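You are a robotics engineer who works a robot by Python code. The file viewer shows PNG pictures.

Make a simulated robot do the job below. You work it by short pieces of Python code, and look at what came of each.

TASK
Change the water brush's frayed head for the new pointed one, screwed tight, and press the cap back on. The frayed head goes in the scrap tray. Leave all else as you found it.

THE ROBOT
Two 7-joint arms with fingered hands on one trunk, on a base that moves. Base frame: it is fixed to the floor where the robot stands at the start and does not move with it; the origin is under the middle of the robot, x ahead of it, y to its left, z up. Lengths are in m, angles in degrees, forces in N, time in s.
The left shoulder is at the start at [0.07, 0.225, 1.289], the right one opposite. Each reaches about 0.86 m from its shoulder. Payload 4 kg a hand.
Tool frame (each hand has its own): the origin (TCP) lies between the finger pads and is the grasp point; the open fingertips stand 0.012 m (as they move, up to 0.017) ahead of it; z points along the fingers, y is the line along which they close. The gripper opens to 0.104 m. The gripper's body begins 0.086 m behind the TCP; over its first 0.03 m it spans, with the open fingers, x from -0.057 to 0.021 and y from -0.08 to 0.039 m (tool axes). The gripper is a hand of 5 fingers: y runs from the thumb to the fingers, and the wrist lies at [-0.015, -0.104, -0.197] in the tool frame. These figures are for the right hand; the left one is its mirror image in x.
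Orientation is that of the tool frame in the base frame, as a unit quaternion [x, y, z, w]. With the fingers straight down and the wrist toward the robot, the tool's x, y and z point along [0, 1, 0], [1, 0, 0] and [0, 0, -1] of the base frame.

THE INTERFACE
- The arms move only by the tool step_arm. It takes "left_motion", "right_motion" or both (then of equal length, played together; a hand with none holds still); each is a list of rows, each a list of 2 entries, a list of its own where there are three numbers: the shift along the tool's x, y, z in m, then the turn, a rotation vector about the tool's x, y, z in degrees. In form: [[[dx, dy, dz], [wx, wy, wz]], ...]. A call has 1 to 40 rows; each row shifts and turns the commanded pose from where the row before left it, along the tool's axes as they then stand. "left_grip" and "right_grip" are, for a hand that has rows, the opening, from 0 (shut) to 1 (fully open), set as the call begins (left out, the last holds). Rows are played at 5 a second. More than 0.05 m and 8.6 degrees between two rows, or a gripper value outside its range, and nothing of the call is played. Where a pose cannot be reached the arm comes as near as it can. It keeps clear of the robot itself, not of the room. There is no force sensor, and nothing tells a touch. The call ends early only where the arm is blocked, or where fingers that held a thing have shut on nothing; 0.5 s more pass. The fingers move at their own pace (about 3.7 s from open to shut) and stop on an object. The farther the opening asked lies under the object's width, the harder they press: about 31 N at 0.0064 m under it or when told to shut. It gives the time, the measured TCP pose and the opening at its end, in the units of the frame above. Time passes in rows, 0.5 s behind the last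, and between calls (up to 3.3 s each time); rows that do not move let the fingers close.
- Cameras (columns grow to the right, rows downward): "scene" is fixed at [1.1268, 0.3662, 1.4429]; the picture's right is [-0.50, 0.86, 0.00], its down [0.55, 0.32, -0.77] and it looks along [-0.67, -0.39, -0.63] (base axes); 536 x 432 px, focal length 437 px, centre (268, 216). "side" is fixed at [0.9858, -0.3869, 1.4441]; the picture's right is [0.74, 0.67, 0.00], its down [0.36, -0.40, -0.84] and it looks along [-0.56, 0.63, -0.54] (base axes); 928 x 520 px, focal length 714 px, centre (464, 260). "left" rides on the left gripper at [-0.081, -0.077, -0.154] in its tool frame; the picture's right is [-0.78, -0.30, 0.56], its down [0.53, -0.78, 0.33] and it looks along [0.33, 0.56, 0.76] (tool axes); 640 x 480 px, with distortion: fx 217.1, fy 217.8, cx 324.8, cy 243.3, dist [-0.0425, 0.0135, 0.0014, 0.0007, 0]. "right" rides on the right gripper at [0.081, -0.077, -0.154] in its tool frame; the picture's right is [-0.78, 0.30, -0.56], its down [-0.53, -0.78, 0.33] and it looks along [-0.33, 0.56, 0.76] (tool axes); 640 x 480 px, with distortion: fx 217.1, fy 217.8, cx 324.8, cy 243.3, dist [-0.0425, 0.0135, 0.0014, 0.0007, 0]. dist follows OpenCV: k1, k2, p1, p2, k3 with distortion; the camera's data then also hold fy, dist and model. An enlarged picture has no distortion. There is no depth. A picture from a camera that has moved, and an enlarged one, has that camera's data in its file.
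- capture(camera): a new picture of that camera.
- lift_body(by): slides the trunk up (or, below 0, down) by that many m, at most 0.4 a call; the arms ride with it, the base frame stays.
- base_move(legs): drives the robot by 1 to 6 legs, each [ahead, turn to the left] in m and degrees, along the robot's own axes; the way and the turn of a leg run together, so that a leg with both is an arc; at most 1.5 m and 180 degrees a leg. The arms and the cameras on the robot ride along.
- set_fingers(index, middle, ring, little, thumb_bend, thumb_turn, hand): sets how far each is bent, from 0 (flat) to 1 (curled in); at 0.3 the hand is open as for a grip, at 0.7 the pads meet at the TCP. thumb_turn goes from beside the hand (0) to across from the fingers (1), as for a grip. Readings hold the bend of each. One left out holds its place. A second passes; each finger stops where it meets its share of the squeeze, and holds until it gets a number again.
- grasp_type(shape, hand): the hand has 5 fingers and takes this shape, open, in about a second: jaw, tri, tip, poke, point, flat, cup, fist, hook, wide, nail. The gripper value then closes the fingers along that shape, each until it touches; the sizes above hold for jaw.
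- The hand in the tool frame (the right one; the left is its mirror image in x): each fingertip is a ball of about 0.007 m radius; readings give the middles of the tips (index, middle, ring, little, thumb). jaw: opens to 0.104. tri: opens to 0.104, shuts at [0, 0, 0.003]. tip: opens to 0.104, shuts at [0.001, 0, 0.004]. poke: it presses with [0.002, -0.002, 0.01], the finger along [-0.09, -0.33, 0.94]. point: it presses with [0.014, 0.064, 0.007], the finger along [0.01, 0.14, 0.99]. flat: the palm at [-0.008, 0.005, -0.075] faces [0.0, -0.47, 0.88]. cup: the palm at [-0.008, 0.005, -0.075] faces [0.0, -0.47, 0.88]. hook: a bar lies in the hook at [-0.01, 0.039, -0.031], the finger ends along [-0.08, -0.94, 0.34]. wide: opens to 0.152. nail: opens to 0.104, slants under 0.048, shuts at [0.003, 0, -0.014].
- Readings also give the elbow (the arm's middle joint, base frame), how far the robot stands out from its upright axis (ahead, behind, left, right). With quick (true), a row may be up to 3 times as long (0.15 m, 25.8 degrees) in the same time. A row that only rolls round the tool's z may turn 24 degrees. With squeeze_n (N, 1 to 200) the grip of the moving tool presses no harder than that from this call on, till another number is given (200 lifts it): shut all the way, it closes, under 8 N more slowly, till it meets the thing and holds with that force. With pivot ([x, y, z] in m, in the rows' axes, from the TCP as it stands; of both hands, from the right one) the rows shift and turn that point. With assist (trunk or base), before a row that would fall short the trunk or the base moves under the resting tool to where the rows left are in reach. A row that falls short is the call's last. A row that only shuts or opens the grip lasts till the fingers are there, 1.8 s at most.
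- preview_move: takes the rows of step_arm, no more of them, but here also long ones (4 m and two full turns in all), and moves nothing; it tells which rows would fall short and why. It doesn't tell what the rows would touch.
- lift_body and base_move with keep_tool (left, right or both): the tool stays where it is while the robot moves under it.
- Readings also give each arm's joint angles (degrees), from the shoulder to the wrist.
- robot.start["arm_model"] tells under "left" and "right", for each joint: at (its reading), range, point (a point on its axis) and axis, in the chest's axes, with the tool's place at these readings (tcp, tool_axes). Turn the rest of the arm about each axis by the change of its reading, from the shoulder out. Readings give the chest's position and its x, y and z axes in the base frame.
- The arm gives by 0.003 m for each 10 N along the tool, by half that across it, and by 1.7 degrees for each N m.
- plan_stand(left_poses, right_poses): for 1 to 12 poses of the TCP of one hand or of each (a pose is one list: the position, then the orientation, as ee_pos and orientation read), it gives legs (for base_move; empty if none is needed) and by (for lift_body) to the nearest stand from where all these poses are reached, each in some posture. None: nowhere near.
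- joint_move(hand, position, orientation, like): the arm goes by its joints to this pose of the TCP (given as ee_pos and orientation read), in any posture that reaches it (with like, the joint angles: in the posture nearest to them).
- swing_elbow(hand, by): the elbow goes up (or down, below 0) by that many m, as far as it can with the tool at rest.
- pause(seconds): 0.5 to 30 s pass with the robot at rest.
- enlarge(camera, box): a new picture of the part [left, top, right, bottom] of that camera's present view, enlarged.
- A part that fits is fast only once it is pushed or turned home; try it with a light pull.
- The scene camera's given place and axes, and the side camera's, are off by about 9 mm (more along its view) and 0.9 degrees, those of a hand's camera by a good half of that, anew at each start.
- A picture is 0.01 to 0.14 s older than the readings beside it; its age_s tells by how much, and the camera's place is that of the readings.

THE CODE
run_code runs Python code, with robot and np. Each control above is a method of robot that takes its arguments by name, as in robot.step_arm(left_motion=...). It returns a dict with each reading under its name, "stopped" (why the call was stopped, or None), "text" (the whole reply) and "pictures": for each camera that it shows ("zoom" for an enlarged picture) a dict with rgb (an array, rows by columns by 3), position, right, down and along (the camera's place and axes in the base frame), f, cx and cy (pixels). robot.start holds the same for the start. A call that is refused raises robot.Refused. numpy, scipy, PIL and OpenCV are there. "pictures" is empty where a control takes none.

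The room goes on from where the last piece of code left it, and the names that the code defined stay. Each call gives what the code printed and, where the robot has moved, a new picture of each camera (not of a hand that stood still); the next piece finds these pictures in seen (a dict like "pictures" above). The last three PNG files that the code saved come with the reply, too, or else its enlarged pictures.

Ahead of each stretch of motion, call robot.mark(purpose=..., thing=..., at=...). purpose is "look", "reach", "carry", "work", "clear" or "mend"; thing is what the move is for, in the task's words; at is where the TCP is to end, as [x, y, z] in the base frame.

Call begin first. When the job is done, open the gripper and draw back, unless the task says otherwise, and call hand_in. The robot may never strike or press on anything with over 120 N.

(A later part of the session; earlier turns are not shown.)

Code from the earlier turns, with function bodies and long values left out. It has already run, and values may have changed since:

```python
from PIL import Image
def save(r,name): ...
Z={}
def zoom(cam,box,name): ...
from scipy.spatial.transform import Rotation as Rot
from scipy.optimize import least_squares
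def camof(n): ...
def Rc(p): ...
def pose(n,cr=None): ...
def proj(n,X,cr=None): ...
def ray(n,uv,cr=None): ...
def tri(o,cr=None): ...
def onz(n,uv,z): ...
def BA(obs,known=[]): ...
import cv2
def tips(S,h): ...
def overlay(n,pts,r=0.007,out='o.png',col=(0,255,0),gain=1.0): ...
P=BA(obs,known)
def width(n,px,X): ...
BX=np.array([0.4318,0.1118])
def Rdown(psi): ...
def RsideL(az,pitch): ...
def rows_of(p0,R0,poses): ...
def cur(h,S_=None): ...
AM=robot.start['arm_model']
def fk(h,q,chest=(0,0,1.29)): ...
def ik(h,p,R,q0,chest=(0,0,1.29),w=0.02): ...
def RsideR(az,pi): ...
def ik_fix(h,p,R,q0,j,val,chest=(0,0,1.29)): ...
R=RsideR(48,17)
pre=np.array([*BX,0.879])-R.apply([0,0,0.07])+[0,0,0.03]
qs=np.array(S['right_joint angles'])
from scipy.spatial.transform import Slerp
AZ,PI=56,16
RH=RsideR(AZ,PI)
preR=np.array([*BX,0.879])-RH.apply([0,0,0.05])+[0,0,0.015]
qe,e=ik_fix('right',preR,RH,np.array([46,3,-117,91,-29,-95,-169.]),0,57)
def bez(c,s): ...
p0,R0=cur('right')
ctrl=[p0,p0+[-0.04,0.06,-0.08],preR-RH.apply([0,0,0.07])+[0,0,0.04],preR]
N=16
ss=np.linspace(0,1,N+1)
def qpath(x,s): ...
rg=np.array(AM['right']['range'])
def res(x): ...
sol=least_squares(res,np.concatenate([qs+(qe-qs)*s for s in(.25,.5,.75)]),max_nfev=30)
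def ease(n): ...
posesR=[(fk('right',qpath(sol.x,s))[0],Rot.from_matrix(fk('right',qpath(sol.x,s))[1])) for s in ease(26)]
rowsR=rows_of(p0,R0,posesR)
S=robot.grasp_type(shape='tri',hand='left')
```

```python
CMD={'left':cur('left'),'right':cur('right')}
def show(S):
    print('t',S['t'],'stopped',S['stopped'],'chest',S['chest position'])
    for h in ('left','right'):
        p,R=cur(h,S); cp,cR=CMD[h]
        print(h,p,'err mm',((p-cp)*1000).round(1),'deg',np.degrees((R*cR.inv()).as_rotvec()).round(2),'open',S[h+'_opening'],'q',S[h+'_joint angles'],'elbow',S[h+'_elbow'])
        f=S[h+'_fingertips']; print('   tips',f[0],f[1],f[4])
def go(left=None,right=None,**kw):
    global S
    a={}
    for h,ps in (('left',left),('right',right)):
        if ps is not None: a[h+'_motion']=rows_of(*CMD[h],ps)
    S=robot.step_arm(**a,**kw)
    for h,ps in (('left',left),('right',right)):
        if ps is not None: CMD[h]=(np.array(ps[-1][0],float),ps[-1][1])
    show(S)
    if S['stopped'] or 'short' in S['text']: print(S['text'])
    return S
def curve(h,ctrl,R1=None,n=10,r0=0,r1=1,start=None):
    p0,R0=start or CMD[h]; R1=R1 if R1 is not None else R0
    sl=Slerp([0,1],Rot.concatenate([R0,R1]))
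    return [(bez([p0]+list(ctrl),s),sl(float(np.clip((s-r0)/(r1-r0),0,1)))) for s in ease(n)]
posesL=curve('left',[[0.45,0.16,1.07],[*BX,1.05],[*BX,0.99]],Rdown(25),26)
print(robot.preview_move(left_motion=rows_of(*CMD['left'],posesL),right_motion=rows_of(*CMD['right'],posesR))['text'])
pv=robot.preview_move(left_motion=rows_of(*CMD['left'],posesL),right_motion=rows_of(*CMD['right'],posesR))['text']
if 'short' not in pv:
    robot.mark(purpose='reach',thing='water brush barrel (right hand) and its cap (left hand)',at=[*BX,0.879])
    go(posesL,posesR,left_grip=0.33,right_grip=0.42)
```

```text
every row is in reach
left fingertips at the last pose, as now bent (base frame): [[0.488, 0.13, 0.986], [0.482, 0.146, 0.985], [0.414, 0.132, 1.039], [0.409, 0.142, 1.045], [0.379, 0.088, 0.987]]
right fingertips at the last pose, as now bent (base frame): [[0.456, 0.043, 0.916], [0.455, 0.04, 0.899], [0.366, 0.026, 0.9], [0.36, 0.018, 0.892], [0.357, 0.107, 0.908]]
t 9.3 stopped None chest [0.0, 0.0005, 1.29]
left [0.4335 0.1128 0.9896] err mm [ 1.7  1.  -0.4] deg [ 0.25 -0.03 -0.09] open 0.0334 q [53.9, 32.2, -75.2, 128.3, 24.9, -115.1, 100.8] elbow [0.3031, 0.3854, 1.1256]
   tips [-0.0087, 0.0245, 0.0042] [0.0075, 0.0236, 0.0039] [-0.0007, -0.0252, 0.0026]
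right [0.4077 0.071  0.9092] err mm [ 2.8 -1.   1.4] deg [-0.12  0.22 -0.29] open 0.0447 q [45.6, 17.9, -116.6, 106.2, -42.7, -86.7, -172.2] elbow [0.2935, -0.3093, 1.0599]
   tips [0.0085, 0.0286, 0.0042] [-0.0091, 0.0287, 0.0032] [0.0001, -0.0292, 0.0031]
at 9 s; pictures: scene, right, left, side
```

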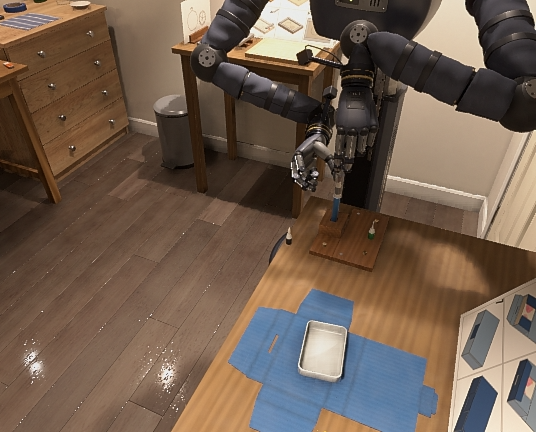

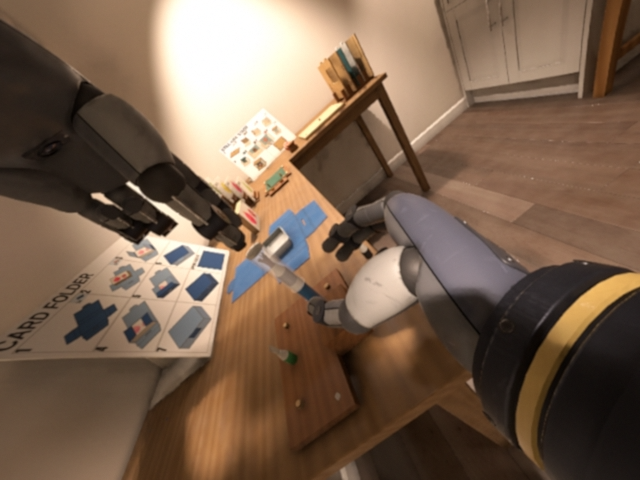

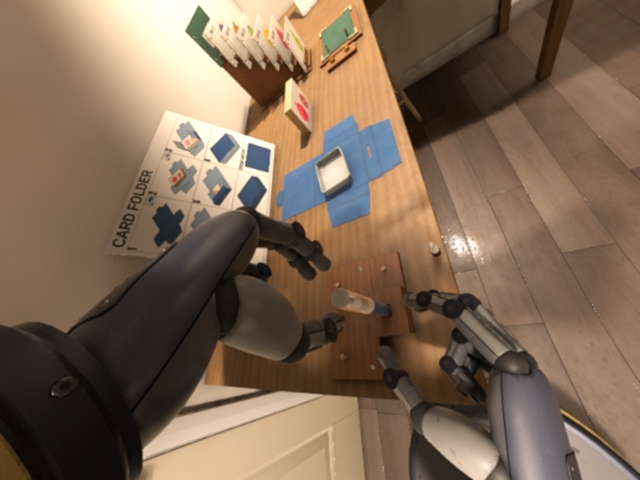

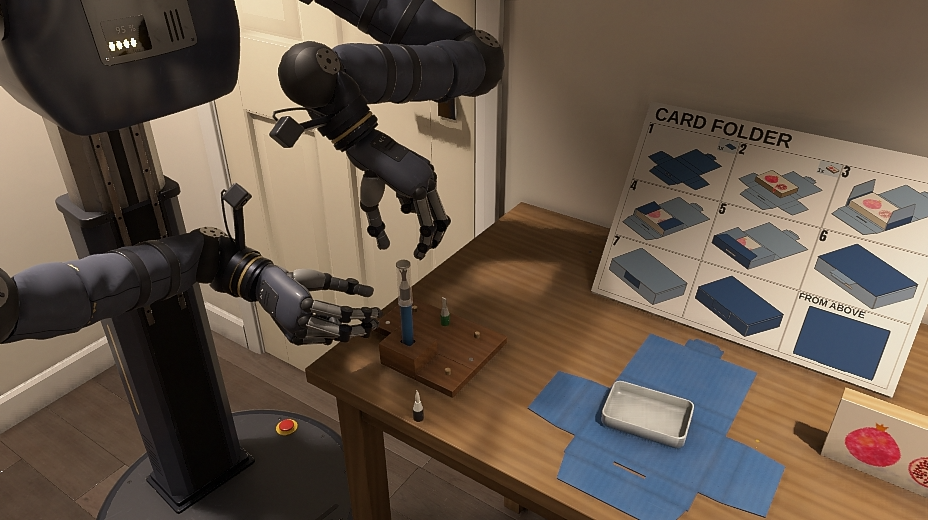

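```python
def zat(cam,X,half,name):
    """enlarge about world point X, half-height in m"""
    p=robot.capture(camera=cam)['pictures'][cam]; n0=cam+'_tmp'; Z[n0]=p
    t,R=pose(n0); v=(np.array(X)-t)@R
    if cam in('left','right'):
        K=np.array([[p['f'],0,p['cx']],[0,p['fy'],p['cy']],[0,0,1.]])
        uv=cv2.projectPoints(v[None],np.zeros(3),np.zeros(3),K,np.array(p['dist']))[0].ravel()
    else: uv=proj(n0,X)
    H,W=p['rgb'].shape[:2]; hh=max(p['f']*half/v[2],H/12); hw=hh*W/H
    u=np.clip(uv[0],hw,W-hw); w=np.clip(uv[1],hh,H-hh)
    r=robot.enlarge(camera=cam,box=[int(round(u-hw)),int(round(w-hh)),int(round(u+hw)),int(round(w+hh))]); Z[name]=r['pictures']['zoom']; return name
def draw(n,balls=[],rings=[],gamma=0.75,out=None,scale=1):
    im=(255*(np.array(Z[n]['rgb'])/255.)**gamma).astype('uint8')
    if scale!=1: im=cv2.resize(im,None,fx=scale,fy=scale,interpolation=cv2.INTER_CUBIC)
    im=im.copy(); t,R=pose(n)
    for X in balls:
        uv=proj(n,X)*scale; d=(X-t)@R[:,2]
        cv2.circle(im,(int(uv[0]*16),int(uv[1]*16)),int(16*scale*Z[n]['f']*0.007/d),(0,255,0),1,cv2.LINE_AA,4)
    for X,r in rings:
        a=np.linspace(0,2*np.pi,24,endpoint=False); pts=np.array(X)+r*np.stack([np.cos(a),np.sin(a),0*a],1)
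        for uv in proj(n,pts)*scale: cv2.circle(im,(int(uv[0]*16),int(uv[1]*16)),12,(255,0,0),-1,cv2.LINE_AA,4)
    Image.fromarray(im).save(out or n+'.png')
def t3(h): return list(tips(S,h)[[0,1,4]])
for cam in ('side','scene','left'):
    n=zat(cam,[*BX,0.945] if cam!='left' else [*BX,0.95],0.06,cam+'_p1'); draw(n,t3('left')+t3('right'),[([*BX,0.9614],0.0092),([*BX,0.9003],0.0092)])
    print(n,proj(n,np.array(t3('left')+t3('right'))).round(1).tolist(),proj(n,P['Lcap']))
S1=S
for h in('left','right'): print(h,fk(h,S[h+'_joint angles'],np.array(S['chest position']))[0],S[h+'_ee_pos'],S[h+'_orientation'])
```

```text
side_p1 [[552.7, 146.2], [573.4, 107.5], [356.9, 89.2], [314.3, 466.1], [293.7, 528.9], [268.1, 352.9]] [459.4603 198.6577]
scene_p1 [[256.1, 156.3], [306.7, 156.8], [277.8, 72.8], [120.6, 243.3], [109.1, 272.5], [253.0, 217.3]] [272.9063 174.2236]
left_p1 [[235.6, 97.3], [183.8, 134.0], [273.3, 317.0], [563.5, 238.2], [600.0, 258.9], [467.4, 441.9]] [295.6991 231.3069]
left [0.432  0.1129 0.9896] [0.4335, 0.1128, 0.9896] [0.538, 0.843, 0.002, -0.001]
right [0.4056 0.0715 0.909 ] [0.4077, 0.071, 0.9092] [0.707, 0.373, 0.53, -0.281]
at 9 s; pictures: side_p1.png, scene_p1.png, left_p1.png
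```

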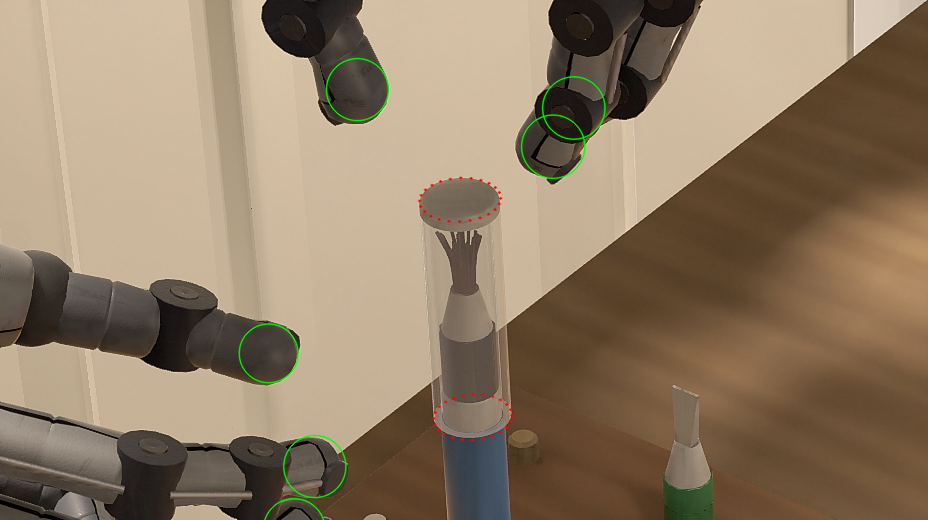

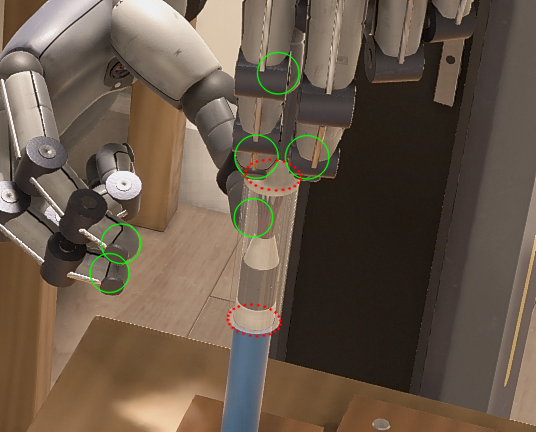

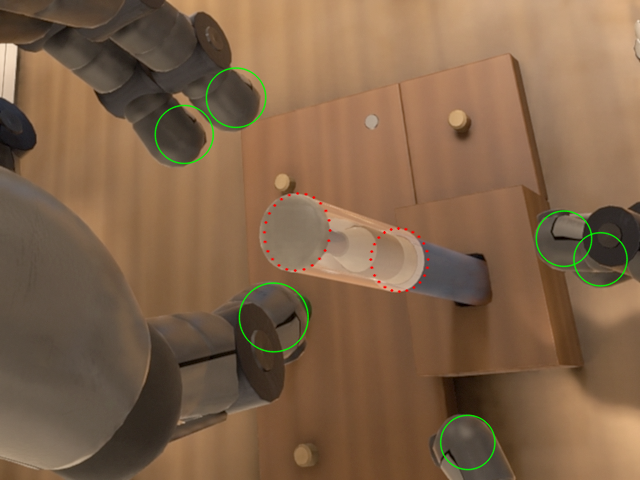

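```python
def sync(*hs):
    for h in hs: CMD[h]=cur(h)
sync('left','right')
TR=np.array([*BX,0.877])-RH.apply([0,-0.0003,0.003])
RL=Rdown(25); TL=np.array([*BX,0.946])-RL.apply([-0.0004,0.0006,0])
pr=curve('right',[TR-RH.apply([0,0,0.02]),TR],RH,9)
pl=curve('left',[TL+[0,0,0.02],TL],RL,9)
pv=robot.preview_move(left_motion=rows_of(*CMD['left'],pl),right_motion=rows_of(*CMD['right'],pr))['text']; print(pv)
if 'short' not in pv:
    go(pl,pr,left_grip=0.27,right_grip=0.26)
    for cam in ('side','scene','left'):
        n=zat(cam,[*BX,0.915],0.06,cam+'_p2'); draw(n,t3('left')+t3('right'),[([*BX,0.9614],0.0092),([*BX,0.9003],0.0092)])
```

```text
every row is in reach
left fingertips at the last pose, as now bent (base frame): [[0.455, 0.113, 0.942], [0.448, 0.129, 0.941], [0.413, 0.131, 1.001], [0.407, 0.142, 1.007], [0.407, 0.101, 0.943]]
right fingertips at the last pose, as now bent (base frame): [[0.455, 0.099, 0.885], [0.452, 0.094, 0.869], [0.388, 0.063, 0.869], [0.382, 0.056, 0.859], [0.405, 0.128, 0.877]]
t 11.4 stopped None chest [-0.0001, 0.0004, 1.29]
left [0.4289 0.1123 0.9465] err mm [-2.2  0.4  0.5] deg [-0.28 -0.23 -0.25] open 0.0291 q [49.7, 32.9, -78.7, 125.4, 19.0, -109.6, 101.9] elbow [0.2924, 0.3879, 1.1047]
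   tips [-0.0085, 0.0213, 0.0037] [0.0076, 0.021, 0.0043] [-0.0004, -0.0222, 0.0032]
right [0.4281 0.1103 0.8783] err mm [-2.3  1.1  0.5] deg [ 0.15 -0.15  0.25] open 0.027 q [43.7, 10.8, -115.0, 93.5, -41.9, -81.9, -169.1] elbow [0.2905, -0.2691, 1.046]
   tips [0.0086, 0.0209, 0.0035] [-0.0088, 0.0201, 0.0032] [0.0, -0.022, 0.0025]
at 11 s; pictures: scene, right, left, side, side_p2.png, scene_p2.png, left_p2.png
```

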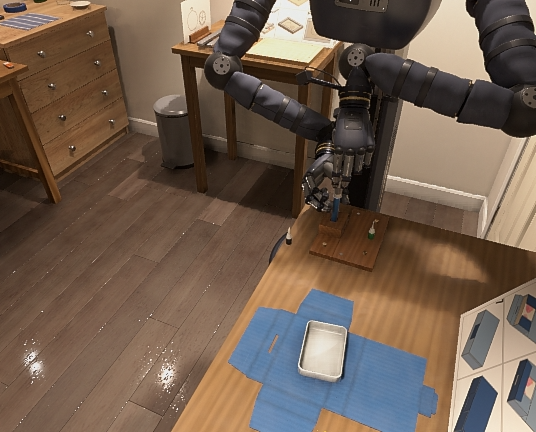

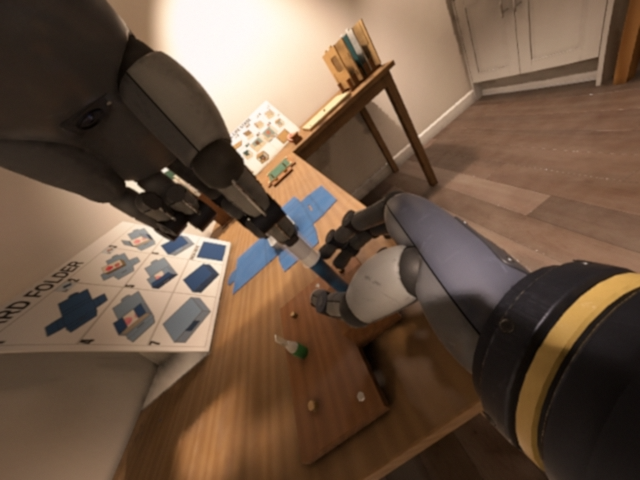

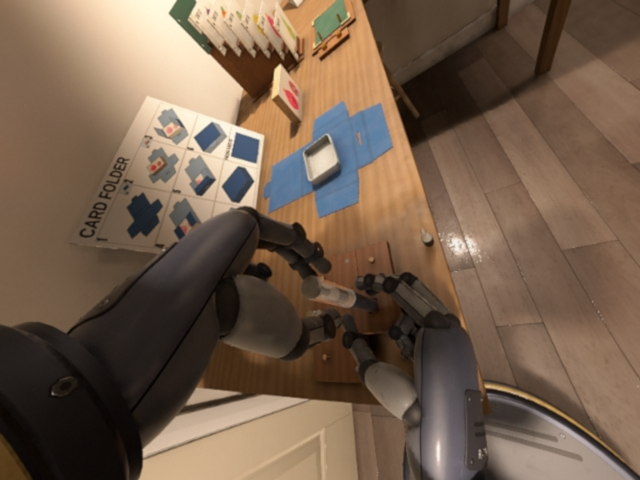

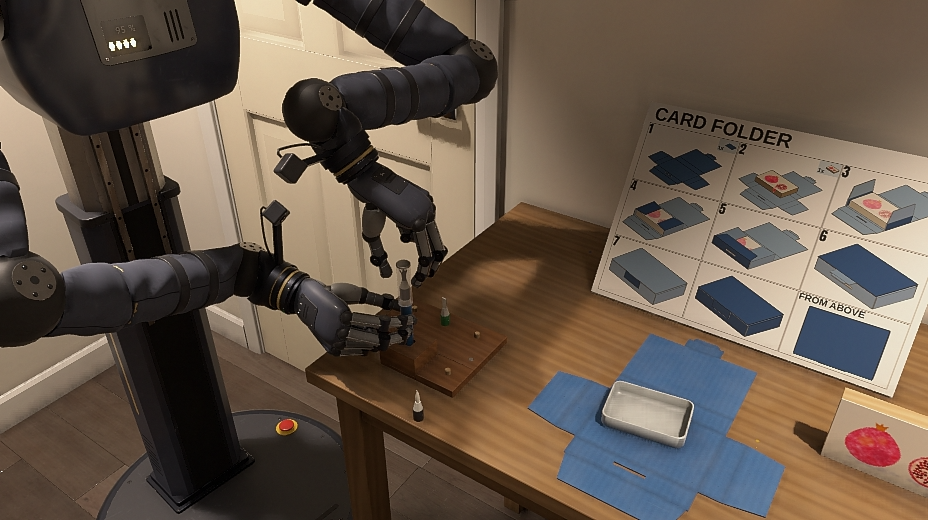

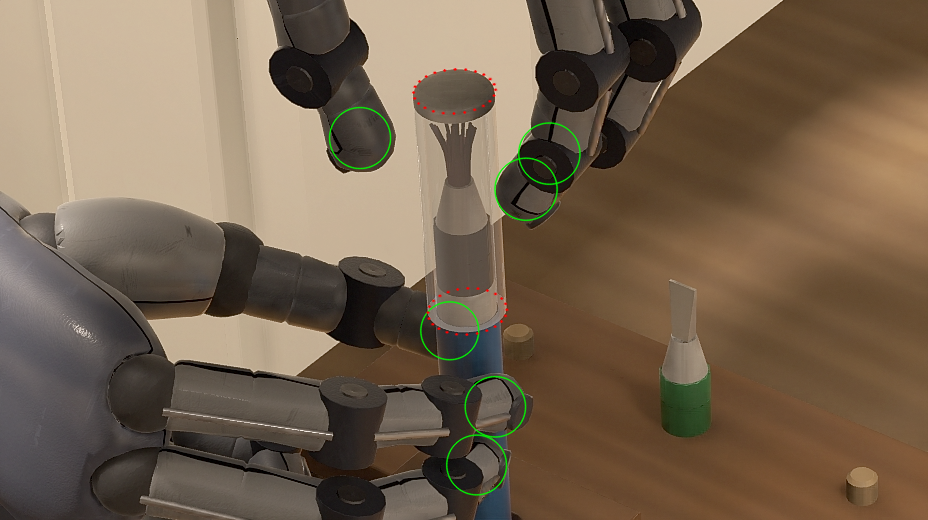

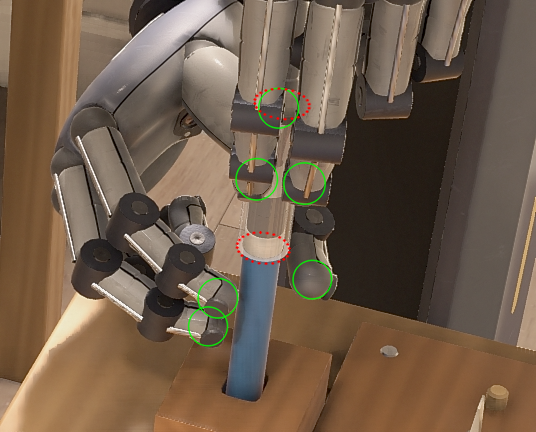

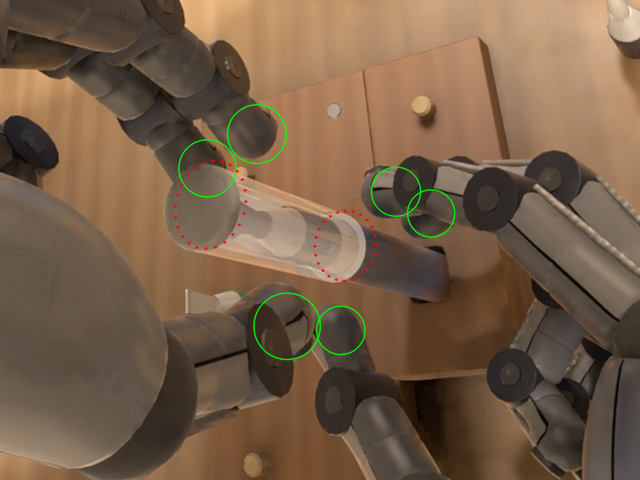

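```python
def compose(base,meas,tgt):
    Rrel=meas[1].inv()*tgt[1]; prel=meas[1].inv().apply(tgt[0]-meas[0]); return base[0]+base[1].apply(prel), base[1]*Rrel
CMD['left']=compose((np.array([*BX,0.99]),Rdown(25)),cur('left',S1),CMD['left'])
CMD['right']=compose((preR,RH),cur('right',S1),CMD['right'])
show(S)
robot.mark(purpose='reach',thing='water brush barrel (right hand) and its cap (left hand)',at=TL.tolist())
go([(TL,RL)]*5,[(TR,RH)]*5,left_grip=0,right_grip=0,squeeze_n=15)
def look(X,tag,cams=('side','scene','left'),half=0.05,rings=[],balls=True):
    for cam in cams:
        n=zat(cam,X,half,cam+'_'+tag); draw(n,(t3('left')+t3('right')) if balls else [],rings)
look([*BX,0.915],'p3',rings=[([*BX,0.9614],0.0092),([*BX,0.9003],0.0092)])
```

```text
t 11.4 stopped None chest [-0.0001, 0.0004, 1.29]
left [0.4289 0.1123 0.9465] err mm [-0.5  1.6  0.1] deg [-0.03 -0.26 -0.34] open 0.0291 q [49.7, 32.9, -78.7, 125.4, 19.0, -109.6, 101.9] elbow [0.2924, 0.3879, 1.1047]
   tips [-0.0085, 0.0213, 0.0037] [0.0076, 0.021, 0.0043] [-0.0004, -0.0222, 0.0032]
right [0.4281 0.1103 0.8783] err mm [ 0.5 -0.1  1.7] deg [ 0.03  0.07 -0.04] open 0.027 q [43.7, 10.8, -115.0, 93.5, -41.9, -81.9, -169.1] elbow [0.2905, -0.2691, 1.046]
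   tips [0.0086, 0.0209, 0.0035] [-0.0088, 0.0201, 0.0032] [0.0, -0.022, 0.0025]
t 12.9 stopped None chest [-0.0003, 0.0005, 1.29]
left [0.4325 0.1125 0.9453] err mm [ 1.4  0.6 -0.7] deg [-0.28 -0.23 -0.25] open 0.0108 q [49.7, 33.1, -78.6, 125.1, 19.0, -109.2, 101.7] elbow [0.2926, 0.3886, 1.1076]
   tips [-0.0089, 0.0075, 0.0041] [0.0081, 0.0117, 0.0046] [0.0002, -0.0171, 0.0025]
right [0.4302 0.109  0.878 ] err mm [-0.2 -0.2  0.2] deg [ 0.15 -0.15  0.25] open 0.0104 q [44.0, 11.1, -114.9, 93.6, -41.7, -81.6, -169.1] elbow [0.2872, -0.2681, 1.0517]
   tips [0.0092, 0.0108, 0.0034] [-0.0086, 0.0098, 0.0033] [0.0003, -0.0127, 0.003]
at 13 s; pictures: scene, right, left, side, side_p3.png, scene_p3.png, left_p3.png
```

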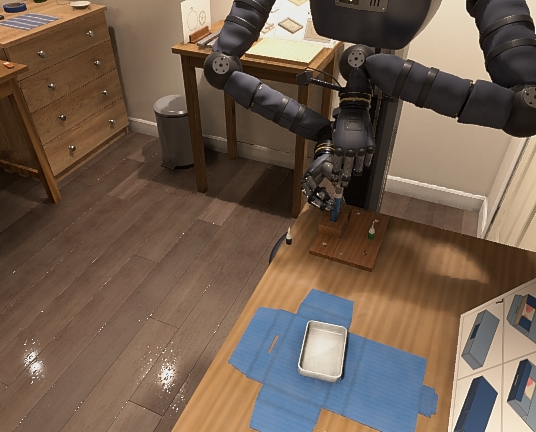

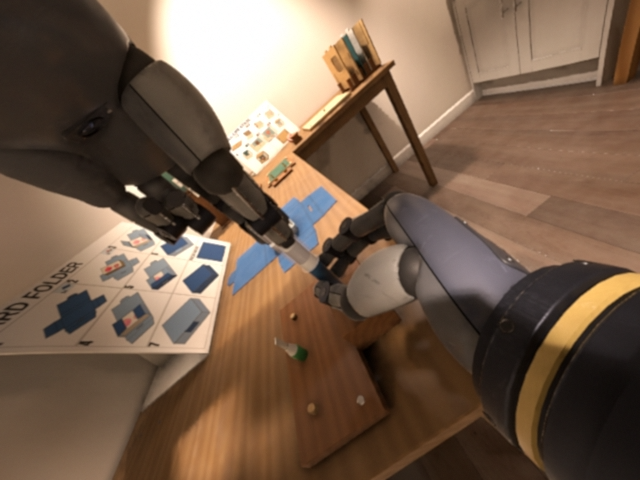

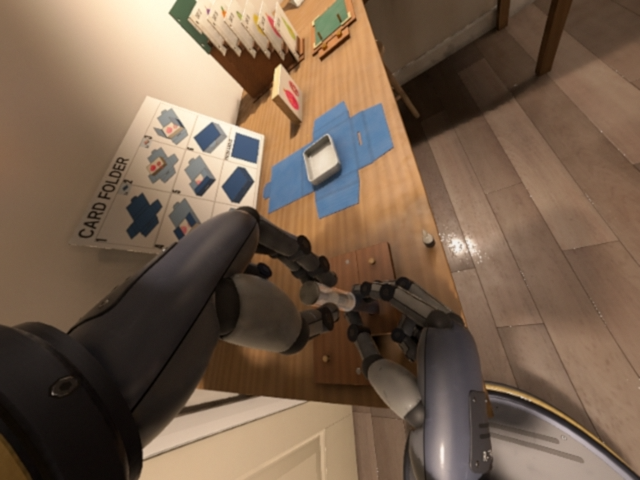

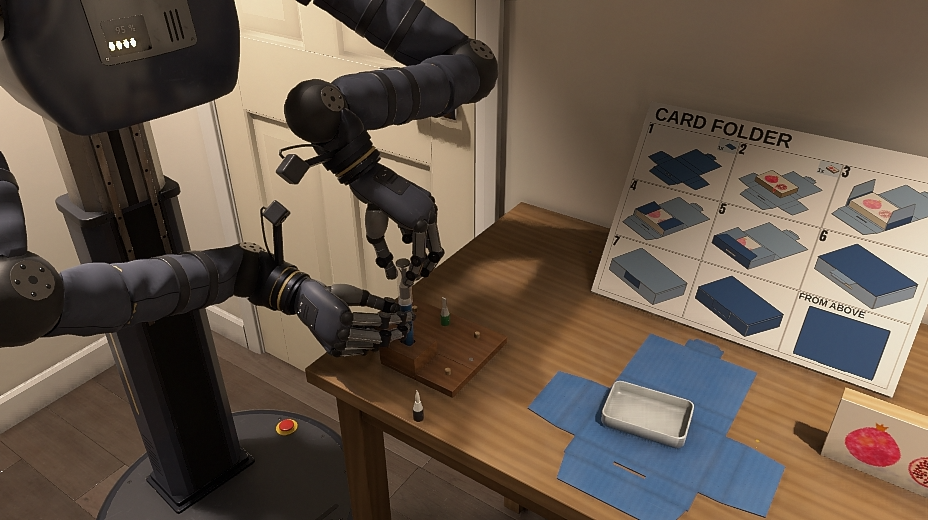

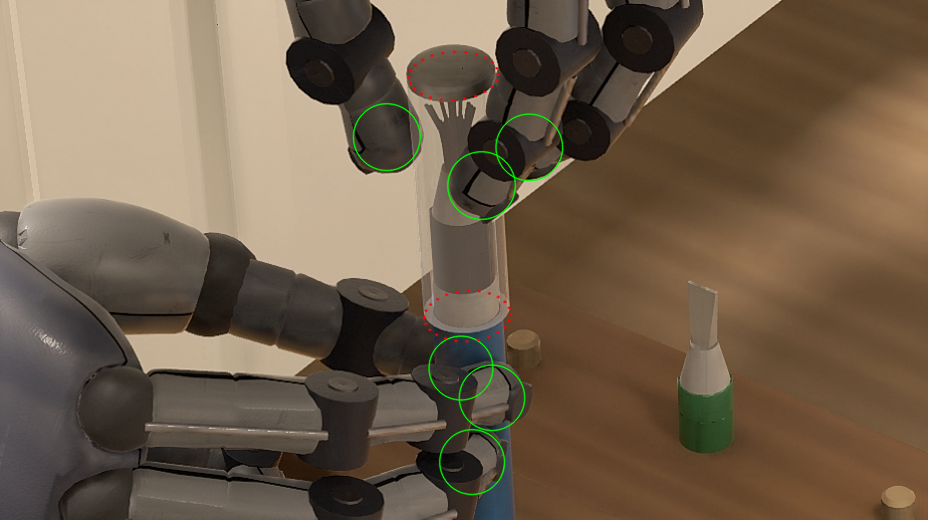

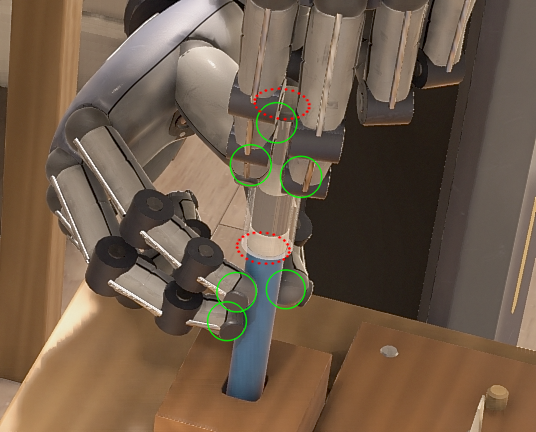

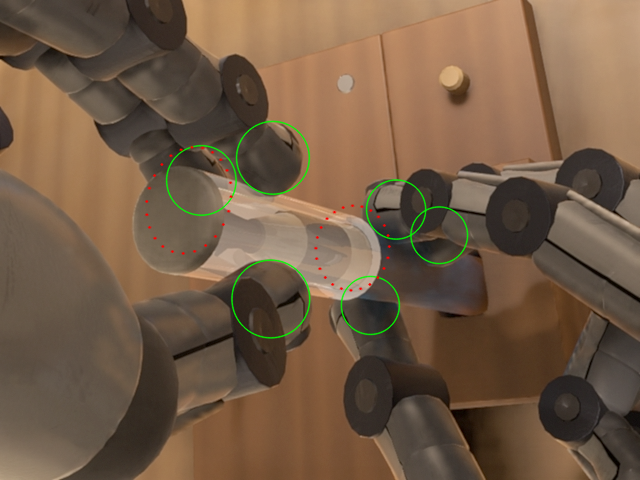

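```python
robot.mark(purpose='work',thing='pull the cap off the water brush',at=(TL+[0,0,0.022]).tolist())
go(curve('left',[TL+[0,0,0.022]],RL,8))
look([*BX,0.925],'p4',rings=[([*BX,0.9003],0.0075)],balls=False)
```

```text
t 14.8 stopped None chest [0.0, 0.0003, 1.2899]
left [0.4331 0.1132 0.9658] err mm [ 2.   1.3 -2.2] deg [ 0.25 -0.03  0.  ] open 0.0087 q [51.9, 32.8, -77.3, 126.7, 21.9, -112.0, 101.3] elbow [0.3003, 0.3846, 1.1149]
   tips [-0.0089, 0.0069, 0.0045] [0.0095, 0.0113, 0.0038] [0.0009, -0.0141, 0.0028]
right [0.4306 0.109  0.878 ] err mm [ 0.2 -0.2  0.2] deg [ 0.15 -0.15  0.25] open 0.0101 q [44.0, 11.0, -114.9, 93.6, -41.7, -81.6, -169.0] elbow [0.2872, -0.2681, 1.0517]
   tips [0.0092, 0.0108, 0.0034] [-0.0086, 0.0098, 0.0033] [0.0003, -0.0127, 0.003]
at 15 s; pictures: scene, left, side, side_p4.png, scene_p4.png, left_p4.png
```

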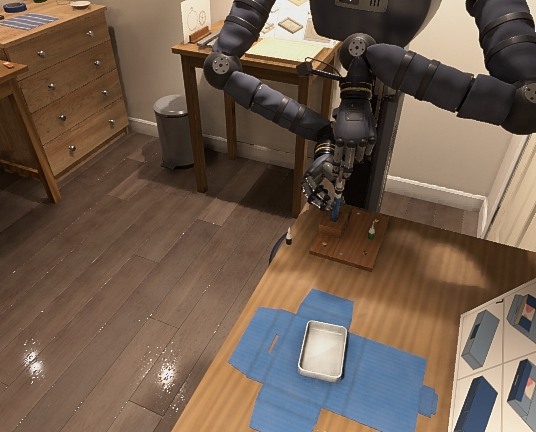

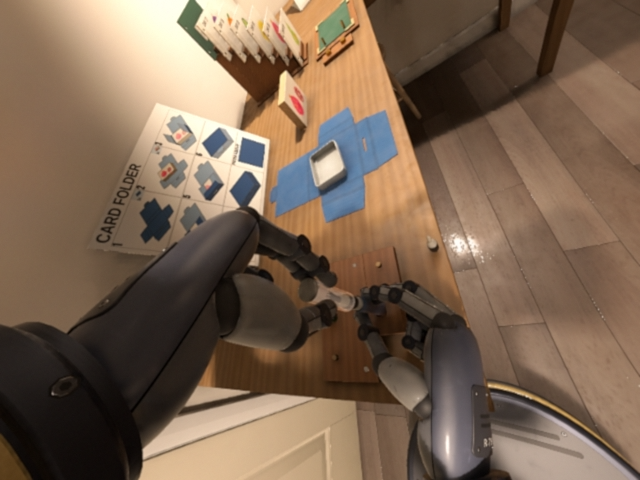

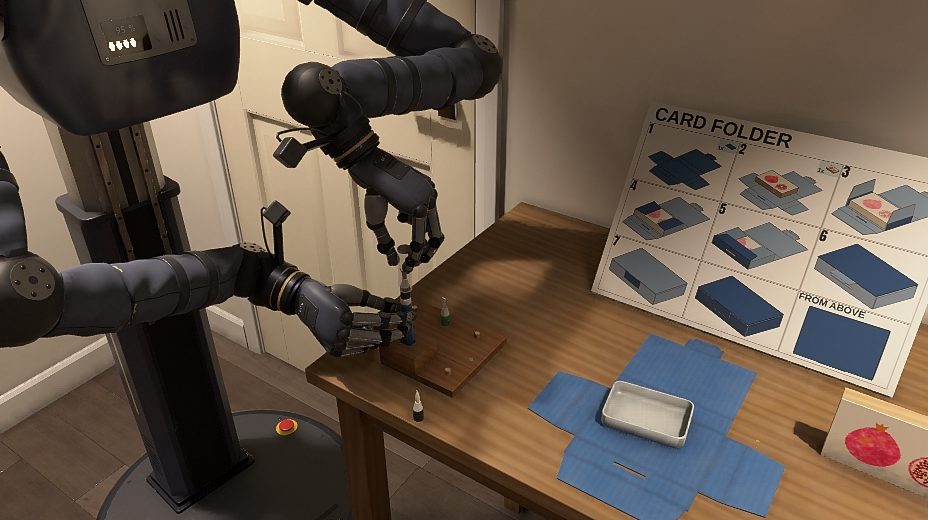

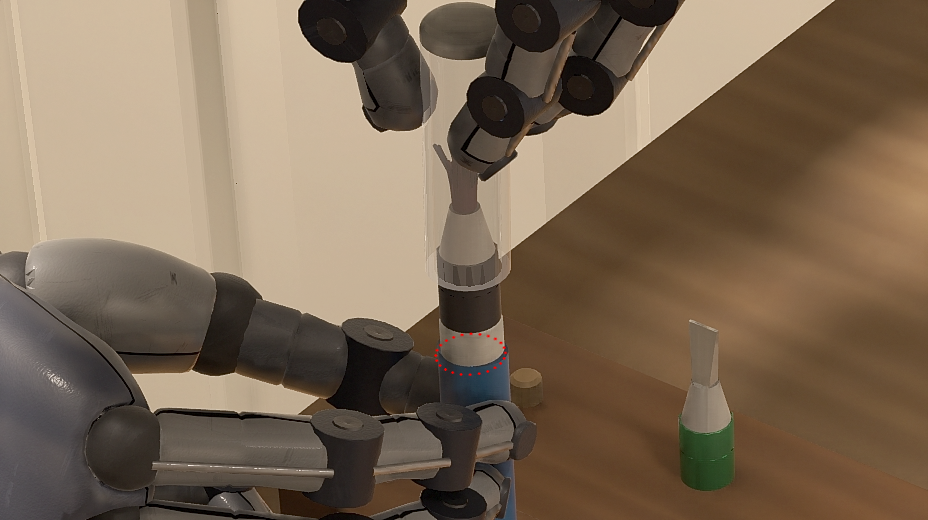

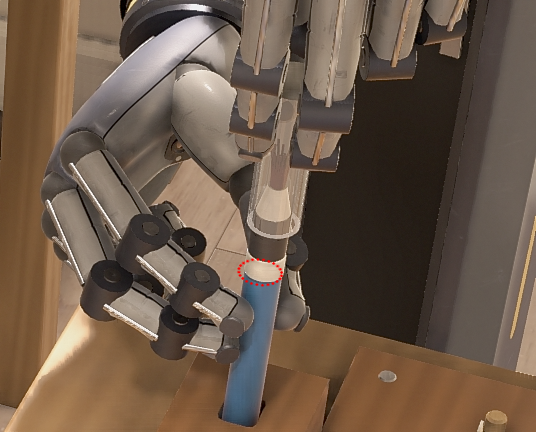

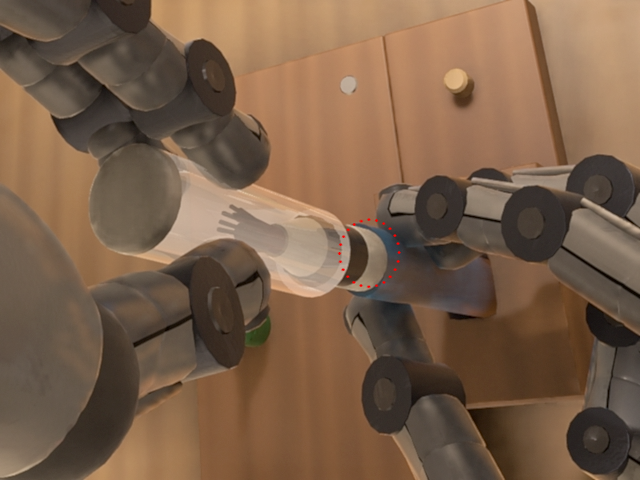

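```python
print('card',[onz('side0',uv,0.801).round(3).tolist() for uv in [(529,408),(560,372),(609,388)]])
PK=np.array([0.552,0.195])
RK=Rdown(10)
ps=curve('left',[TL+[0,0,0.066]],Rdown(15),6)
ps+=curve('left',[TL+[0.0,0,0.10],[*PK,1.05],[*PK,0.95],[*PK,0.856]],RK,15,start=ps[-1])
print(np.array([p for p,_ in ps]).round(3))
pv=robot.preview_move(left_motion=rows_of(*CMD['left'],ps))['text']; print(pv)
```

```text
card [[0.608, 0.151, 0.801], [0.597, 0.232, 0.801], [0.663, 0.249, 0.801]]
[[0.431 0.112 0.973]
 [0.431 0.112 0.981]
 [0.431 0.112 0.99 ]
 [0.431 0.112 0.999]
 [0.431 0.112 1.007]
 [0.431 0.112 1.012]
 [0.432 0.113 1.017]
 [0.436 0.116 1.023]
 [0.445 0.121 1.028]
 [0.457 0.13  1.031]
 [0.472 0.14  1.03 ]
 [0.489 0.152 1.026]
 [0.506 0.164 1.016]
 [0.521 0.174 1.002]
 [0.534 0.182 0.983]
 [0.542 0.188 0.961]
 [0.548 0.192 0.937]
 [0.55  0.194 0.913]
 [0.552 0.195 0.89 ]
 [0.552 0.195 0.871]
 [0.552 0.195 0.856]]
every row is in reach
left fingertips at the last pose, as now bent (base frame): [[0.561, 0.188, 0.851], [0.562, 0.207, 0.851], [0.544, 0.22, 0.921], [0.54, 0.231, 0.925], [0.538, 0.194, 0.852]]
at 15 s; pictures: scene, side
```

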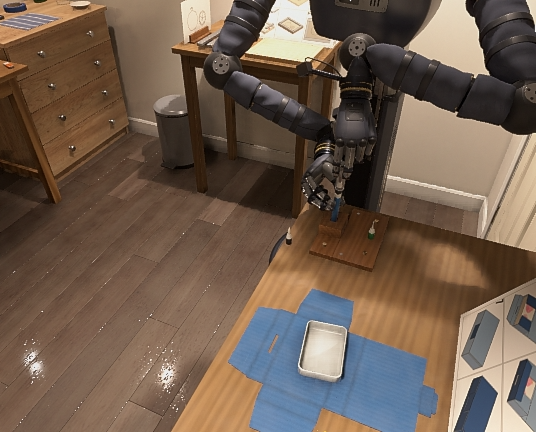

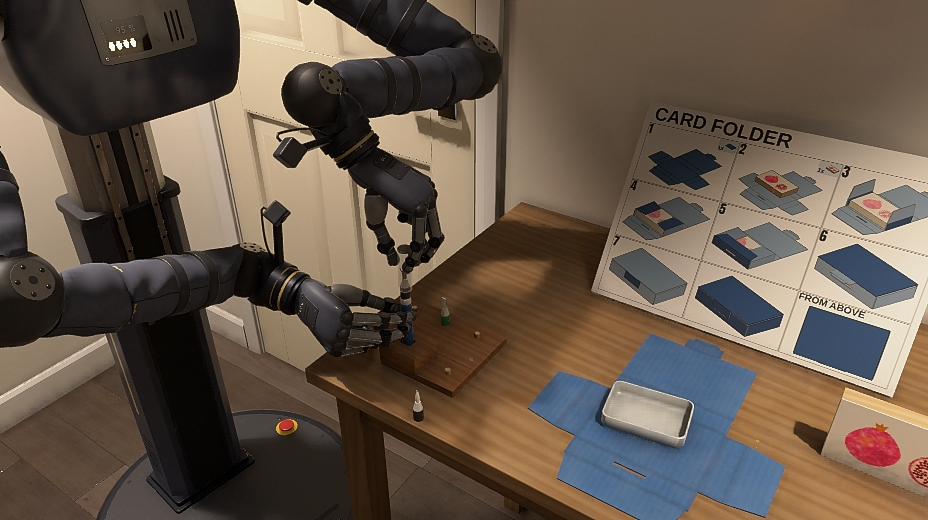

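```python
robot.mark(purpose='carry',thing='cap, to stand on the table for now',at=[*PK,0.846])
go(ps)
look([*PK,0.84],'p5',rings=[([*PK,0.801],0.0092)],balls=False)
```

```text
t 19.4 stopped None chest [-0.0001, 0.0005, 1.2896]
left [0.5533 0.1952 0.8549] err mm [ 1.3  0.2 -1.1] deg [-0.16 -0.01  0.23] open 0.0088 q [47.2, 42.2, -75.4, 98.8, 20.6, -67.1, 76.5] elbow [0.2616, 0.4301, 1.118]
   tips [-0.0085, 0.0068, 0.0043] [0.0088, 0.0117, 0.0031] [-0.0002, -0.0149, 0.0025]
right [0.4306 0.1091 0.878 ] err mm [ 0.2 -0.1  0.2] deg [ 0.18 -0.06  0.12] open 0.0097 q [44.0, 11.1, -114.9, 93.7, -41.7, -81.6, -169.1] elbow [0.2913, -0.2706, 1.0463]
   tips [0.0092, 0.0108, 0.0034] [-0.0078, 0.01, 0.0022] [0.0003, -0.0127, 0.003]
at 19 s; pictures: scene, left, side, side_p5.png, scene_p5.png, left_p5.png
```

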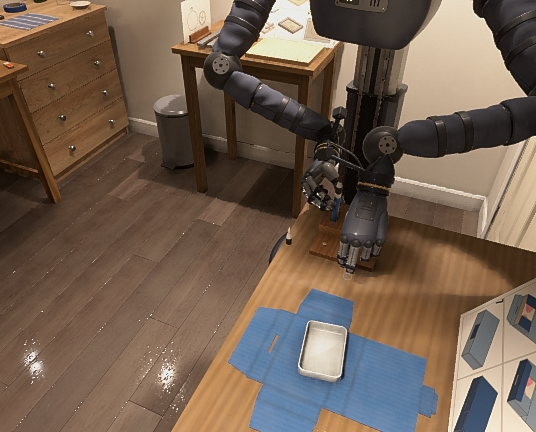

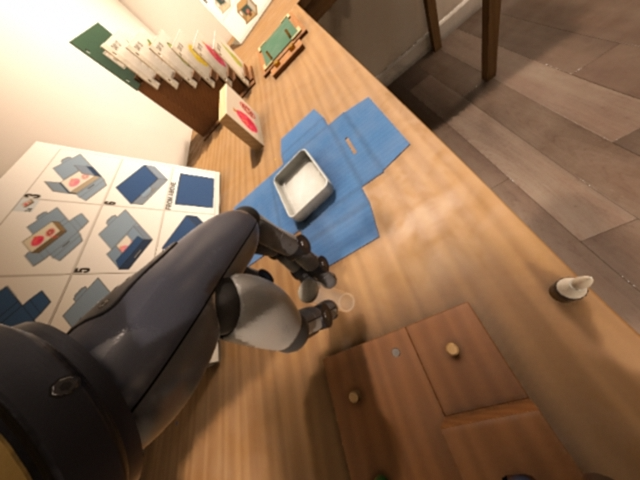

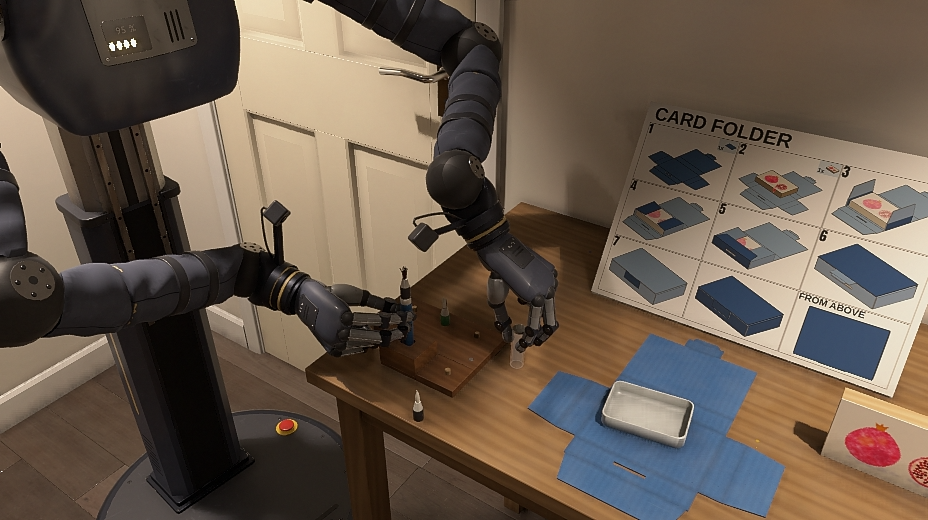

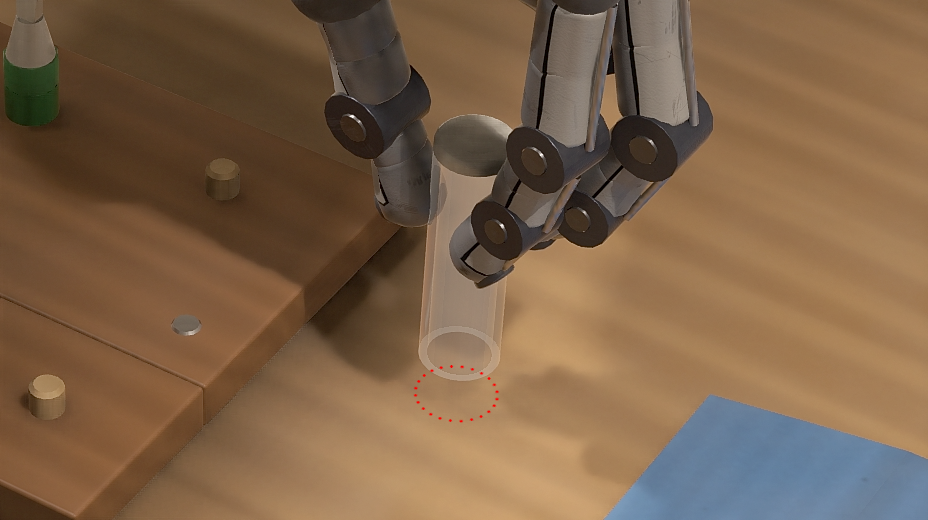

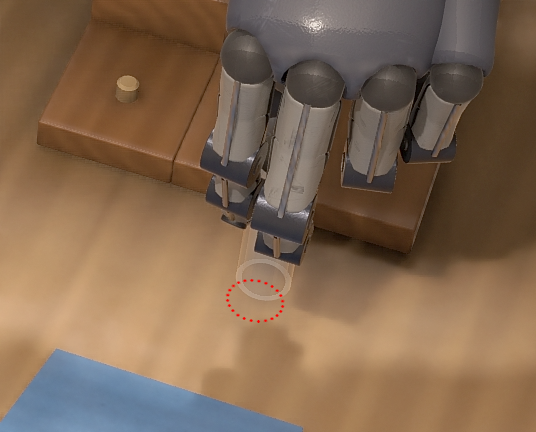

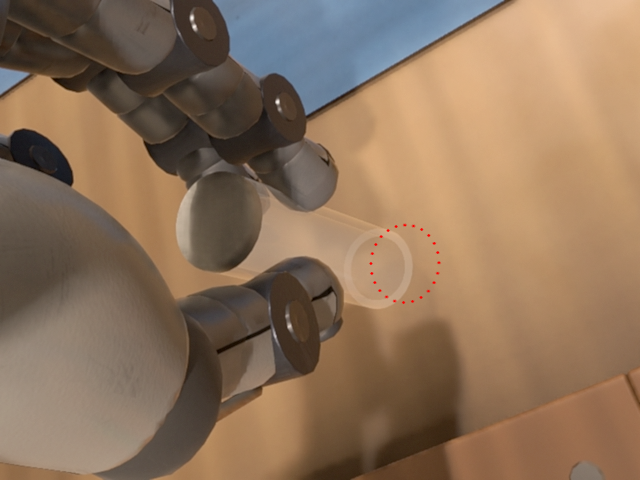

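```python
def trir(o):
    X=tri(o); print(X,{n:np.round(proj(n,X)-uv,1).tolist() for n,uv in o.items()}); return X
cb=trir(dict(side_p5=(459.5,353),scene_p5=(263.5,278),left_p5=(378.5,268.5)))
cb2=trir(dict(side_p5=(459.5,353),left_p5=(378.5,268.5)))
ct=trir(dict(side_p5=(473,141),left_p5=(218,220.5)))
d=ct-cb2; print(d,np.linalg.norm(d),np.degrees(d[:2]/d[2]))
print('table',trir(dict(side_p5=(712,395),scene_p5=(56,349))))
look([*BX,0.925],'p6',cams=('side','scene','right'),half=0.04,balls=False)
```

```text
[0.5504 0.1968 0.811 ] {'side_p5': [-2.5, -1.0], 'scene_p5': [1.5, 0.9], 'left_p5': [0.7, -2.7]}
[0.5503 0.1978 0.8098] {'side_p5': [-0.5, 0.4], 'left_p5': [-0.6, -0.1]}
[0.5515 0.1978 0.8709] {'side_p5': [0.9, -1.1], 'left_p5': [1.7, 0.1]}
[ 0.0013 -0.      0.0611] 0.0611142724436804 [ 1.1887 -0.0007]
[0.6431 0.1668 0.8615] {'side_p5': [24.7, 40.4], 'scene_p5': [15.6, -26.9]}
table [0.6431 0.1668 0.8615]
at 19 s; pictures: side_p6.png, scene_p6.png, right_p6.png
```

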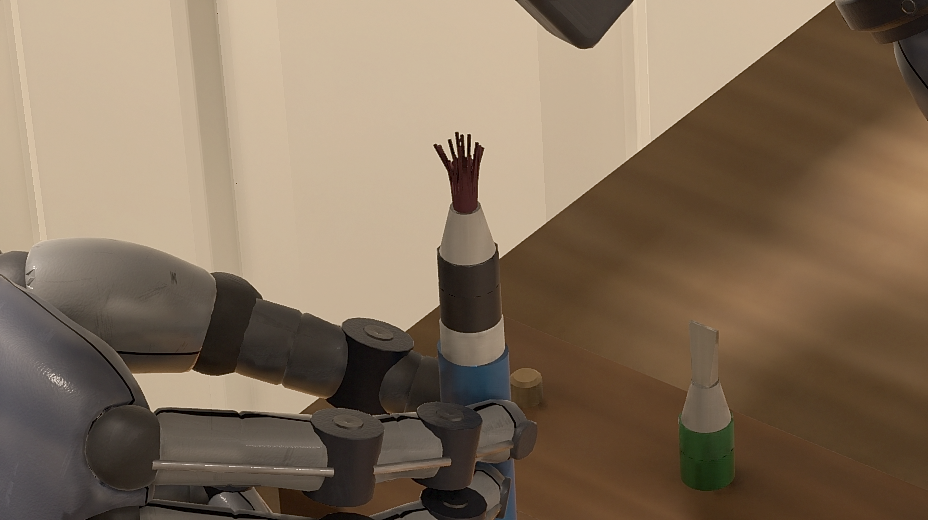

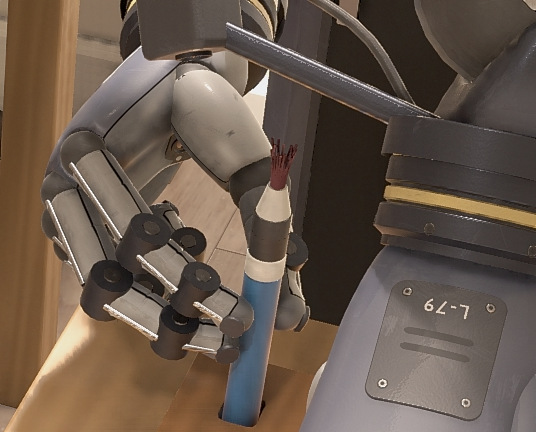

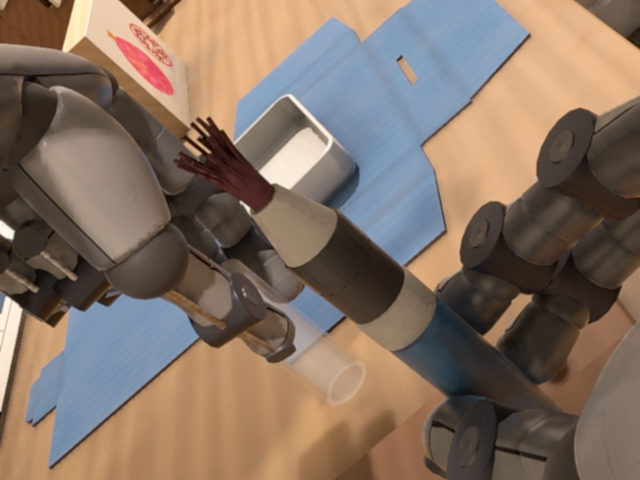

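```python
RK2=Rot.from_euler('y',-1.0,degrees=True)*RK
go(curve('left',[[*PK,0.8462]],RK2,4))
robot.mark(purpose='clear',thing='cap, left standing on the table',at=[*PK,0.8462])
go([CMD['left']]*3,left_grip=0.28)
look([*PK,0.84],'p7',rings=[([*PK,0.801],0.0092)],balls=False)
hb=trir(dict(side_p6=(471,316.5),scene_p6=(266,249.5)))
hc=trir(dict(side_p6=(467.5,249.5),scene_p6=(273.5,211)))
hk=trir(dict(side_p6=(465,207),scene_p6=(278.5,185.5)))
for X in (hb,hc,hk): print(proj('right_p6',X))
```

```text
t 20.5 stopped None chest [-0.0001, 0.0005, 1.2896]
left [0.5523 0.1964 0.8453] err mm [ 0.3  1.4 -0.9] deg [-0.06 -0.14  0.14] open 0.0088 q [45.8, 42.1, -75.7, 98.3, 17.9, -65.8, 77.9] elbow [0.2574, 0.4319, 1.1128]
   tips [-0.0085, 0.0068, 0.0043] [0.0088, 0.0117, 0.0031] [-0.0002, -0.0149, 0.0025]
right [0.4306 0.1091 0.878 ] err mm [ 0.2 -0.1  0.2] deg [ 0.18 -0.06  0.12] open 0.0092 q [44.0, 11.1, -114.9, 93.7, -41.7, -81.6, -169.1] elbow [0.2913, -0.2706, 1.0463]
   tips [0.01, 0.0108, 0.0045] [-0.0078, 0.01, 0.0022] [0.0003, -0.0127, 0.003]
t 22.4 stopped None chest [-0.0001, 0.0005, 1.2896]
left [0.5521 0.1966 0.8454] err mm [ 0.1  1.6 -0.8] deg [-0.06 -0.14  0.14] open 0.0291 q [45.8, 42.1, -75.7, 98.3, 17.9, -65.9, 77.9] elbow [0.2574, 0.4319, 1.1128]
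   tips [-0.0074, 0.0208, 0.0035] [0.0094, 0.0201, 0.0037] [-0.0001, -0.0231, 0.0034]
right [0.4306 0.1091 0.878 ] err mm [ 0.2 -0.1  0.2] deg [ 0.18 -0.06  0.12] open 0.0092 q [44.0, 11.1, -114.9, 93.7, -41.7, -81.6, -169.1] elbow [0.2913, -0.2706, 1.0463]
   tips [0.01, 0.0108, 0.0045] [-0.0078, 0.01, 0.0022] [0.0003, -0.0127, 0.003]
[0.4315 0.1128 0.9098] {'side_p6': [-0.6, -1.4], 'scene_p6': [-0.4, 0.8]}
[0.4309 0.1135 0.9264] {'side_p6': [-0.2, -0.6], 'scene_p6': [-0.2, 0.4]}
[0.4304 0.1139 0.937 ] {'side_p6': [-0.3, -0.8], 'scene_p6': [-0.2, 0.5]}
[378.2846 296.7902]
[310.785  245.2907]
[264.2791 209.6939]
at 22 s; pictures: scene, left, side, side_p7.png, scene_p7.png, left_p7.png
```

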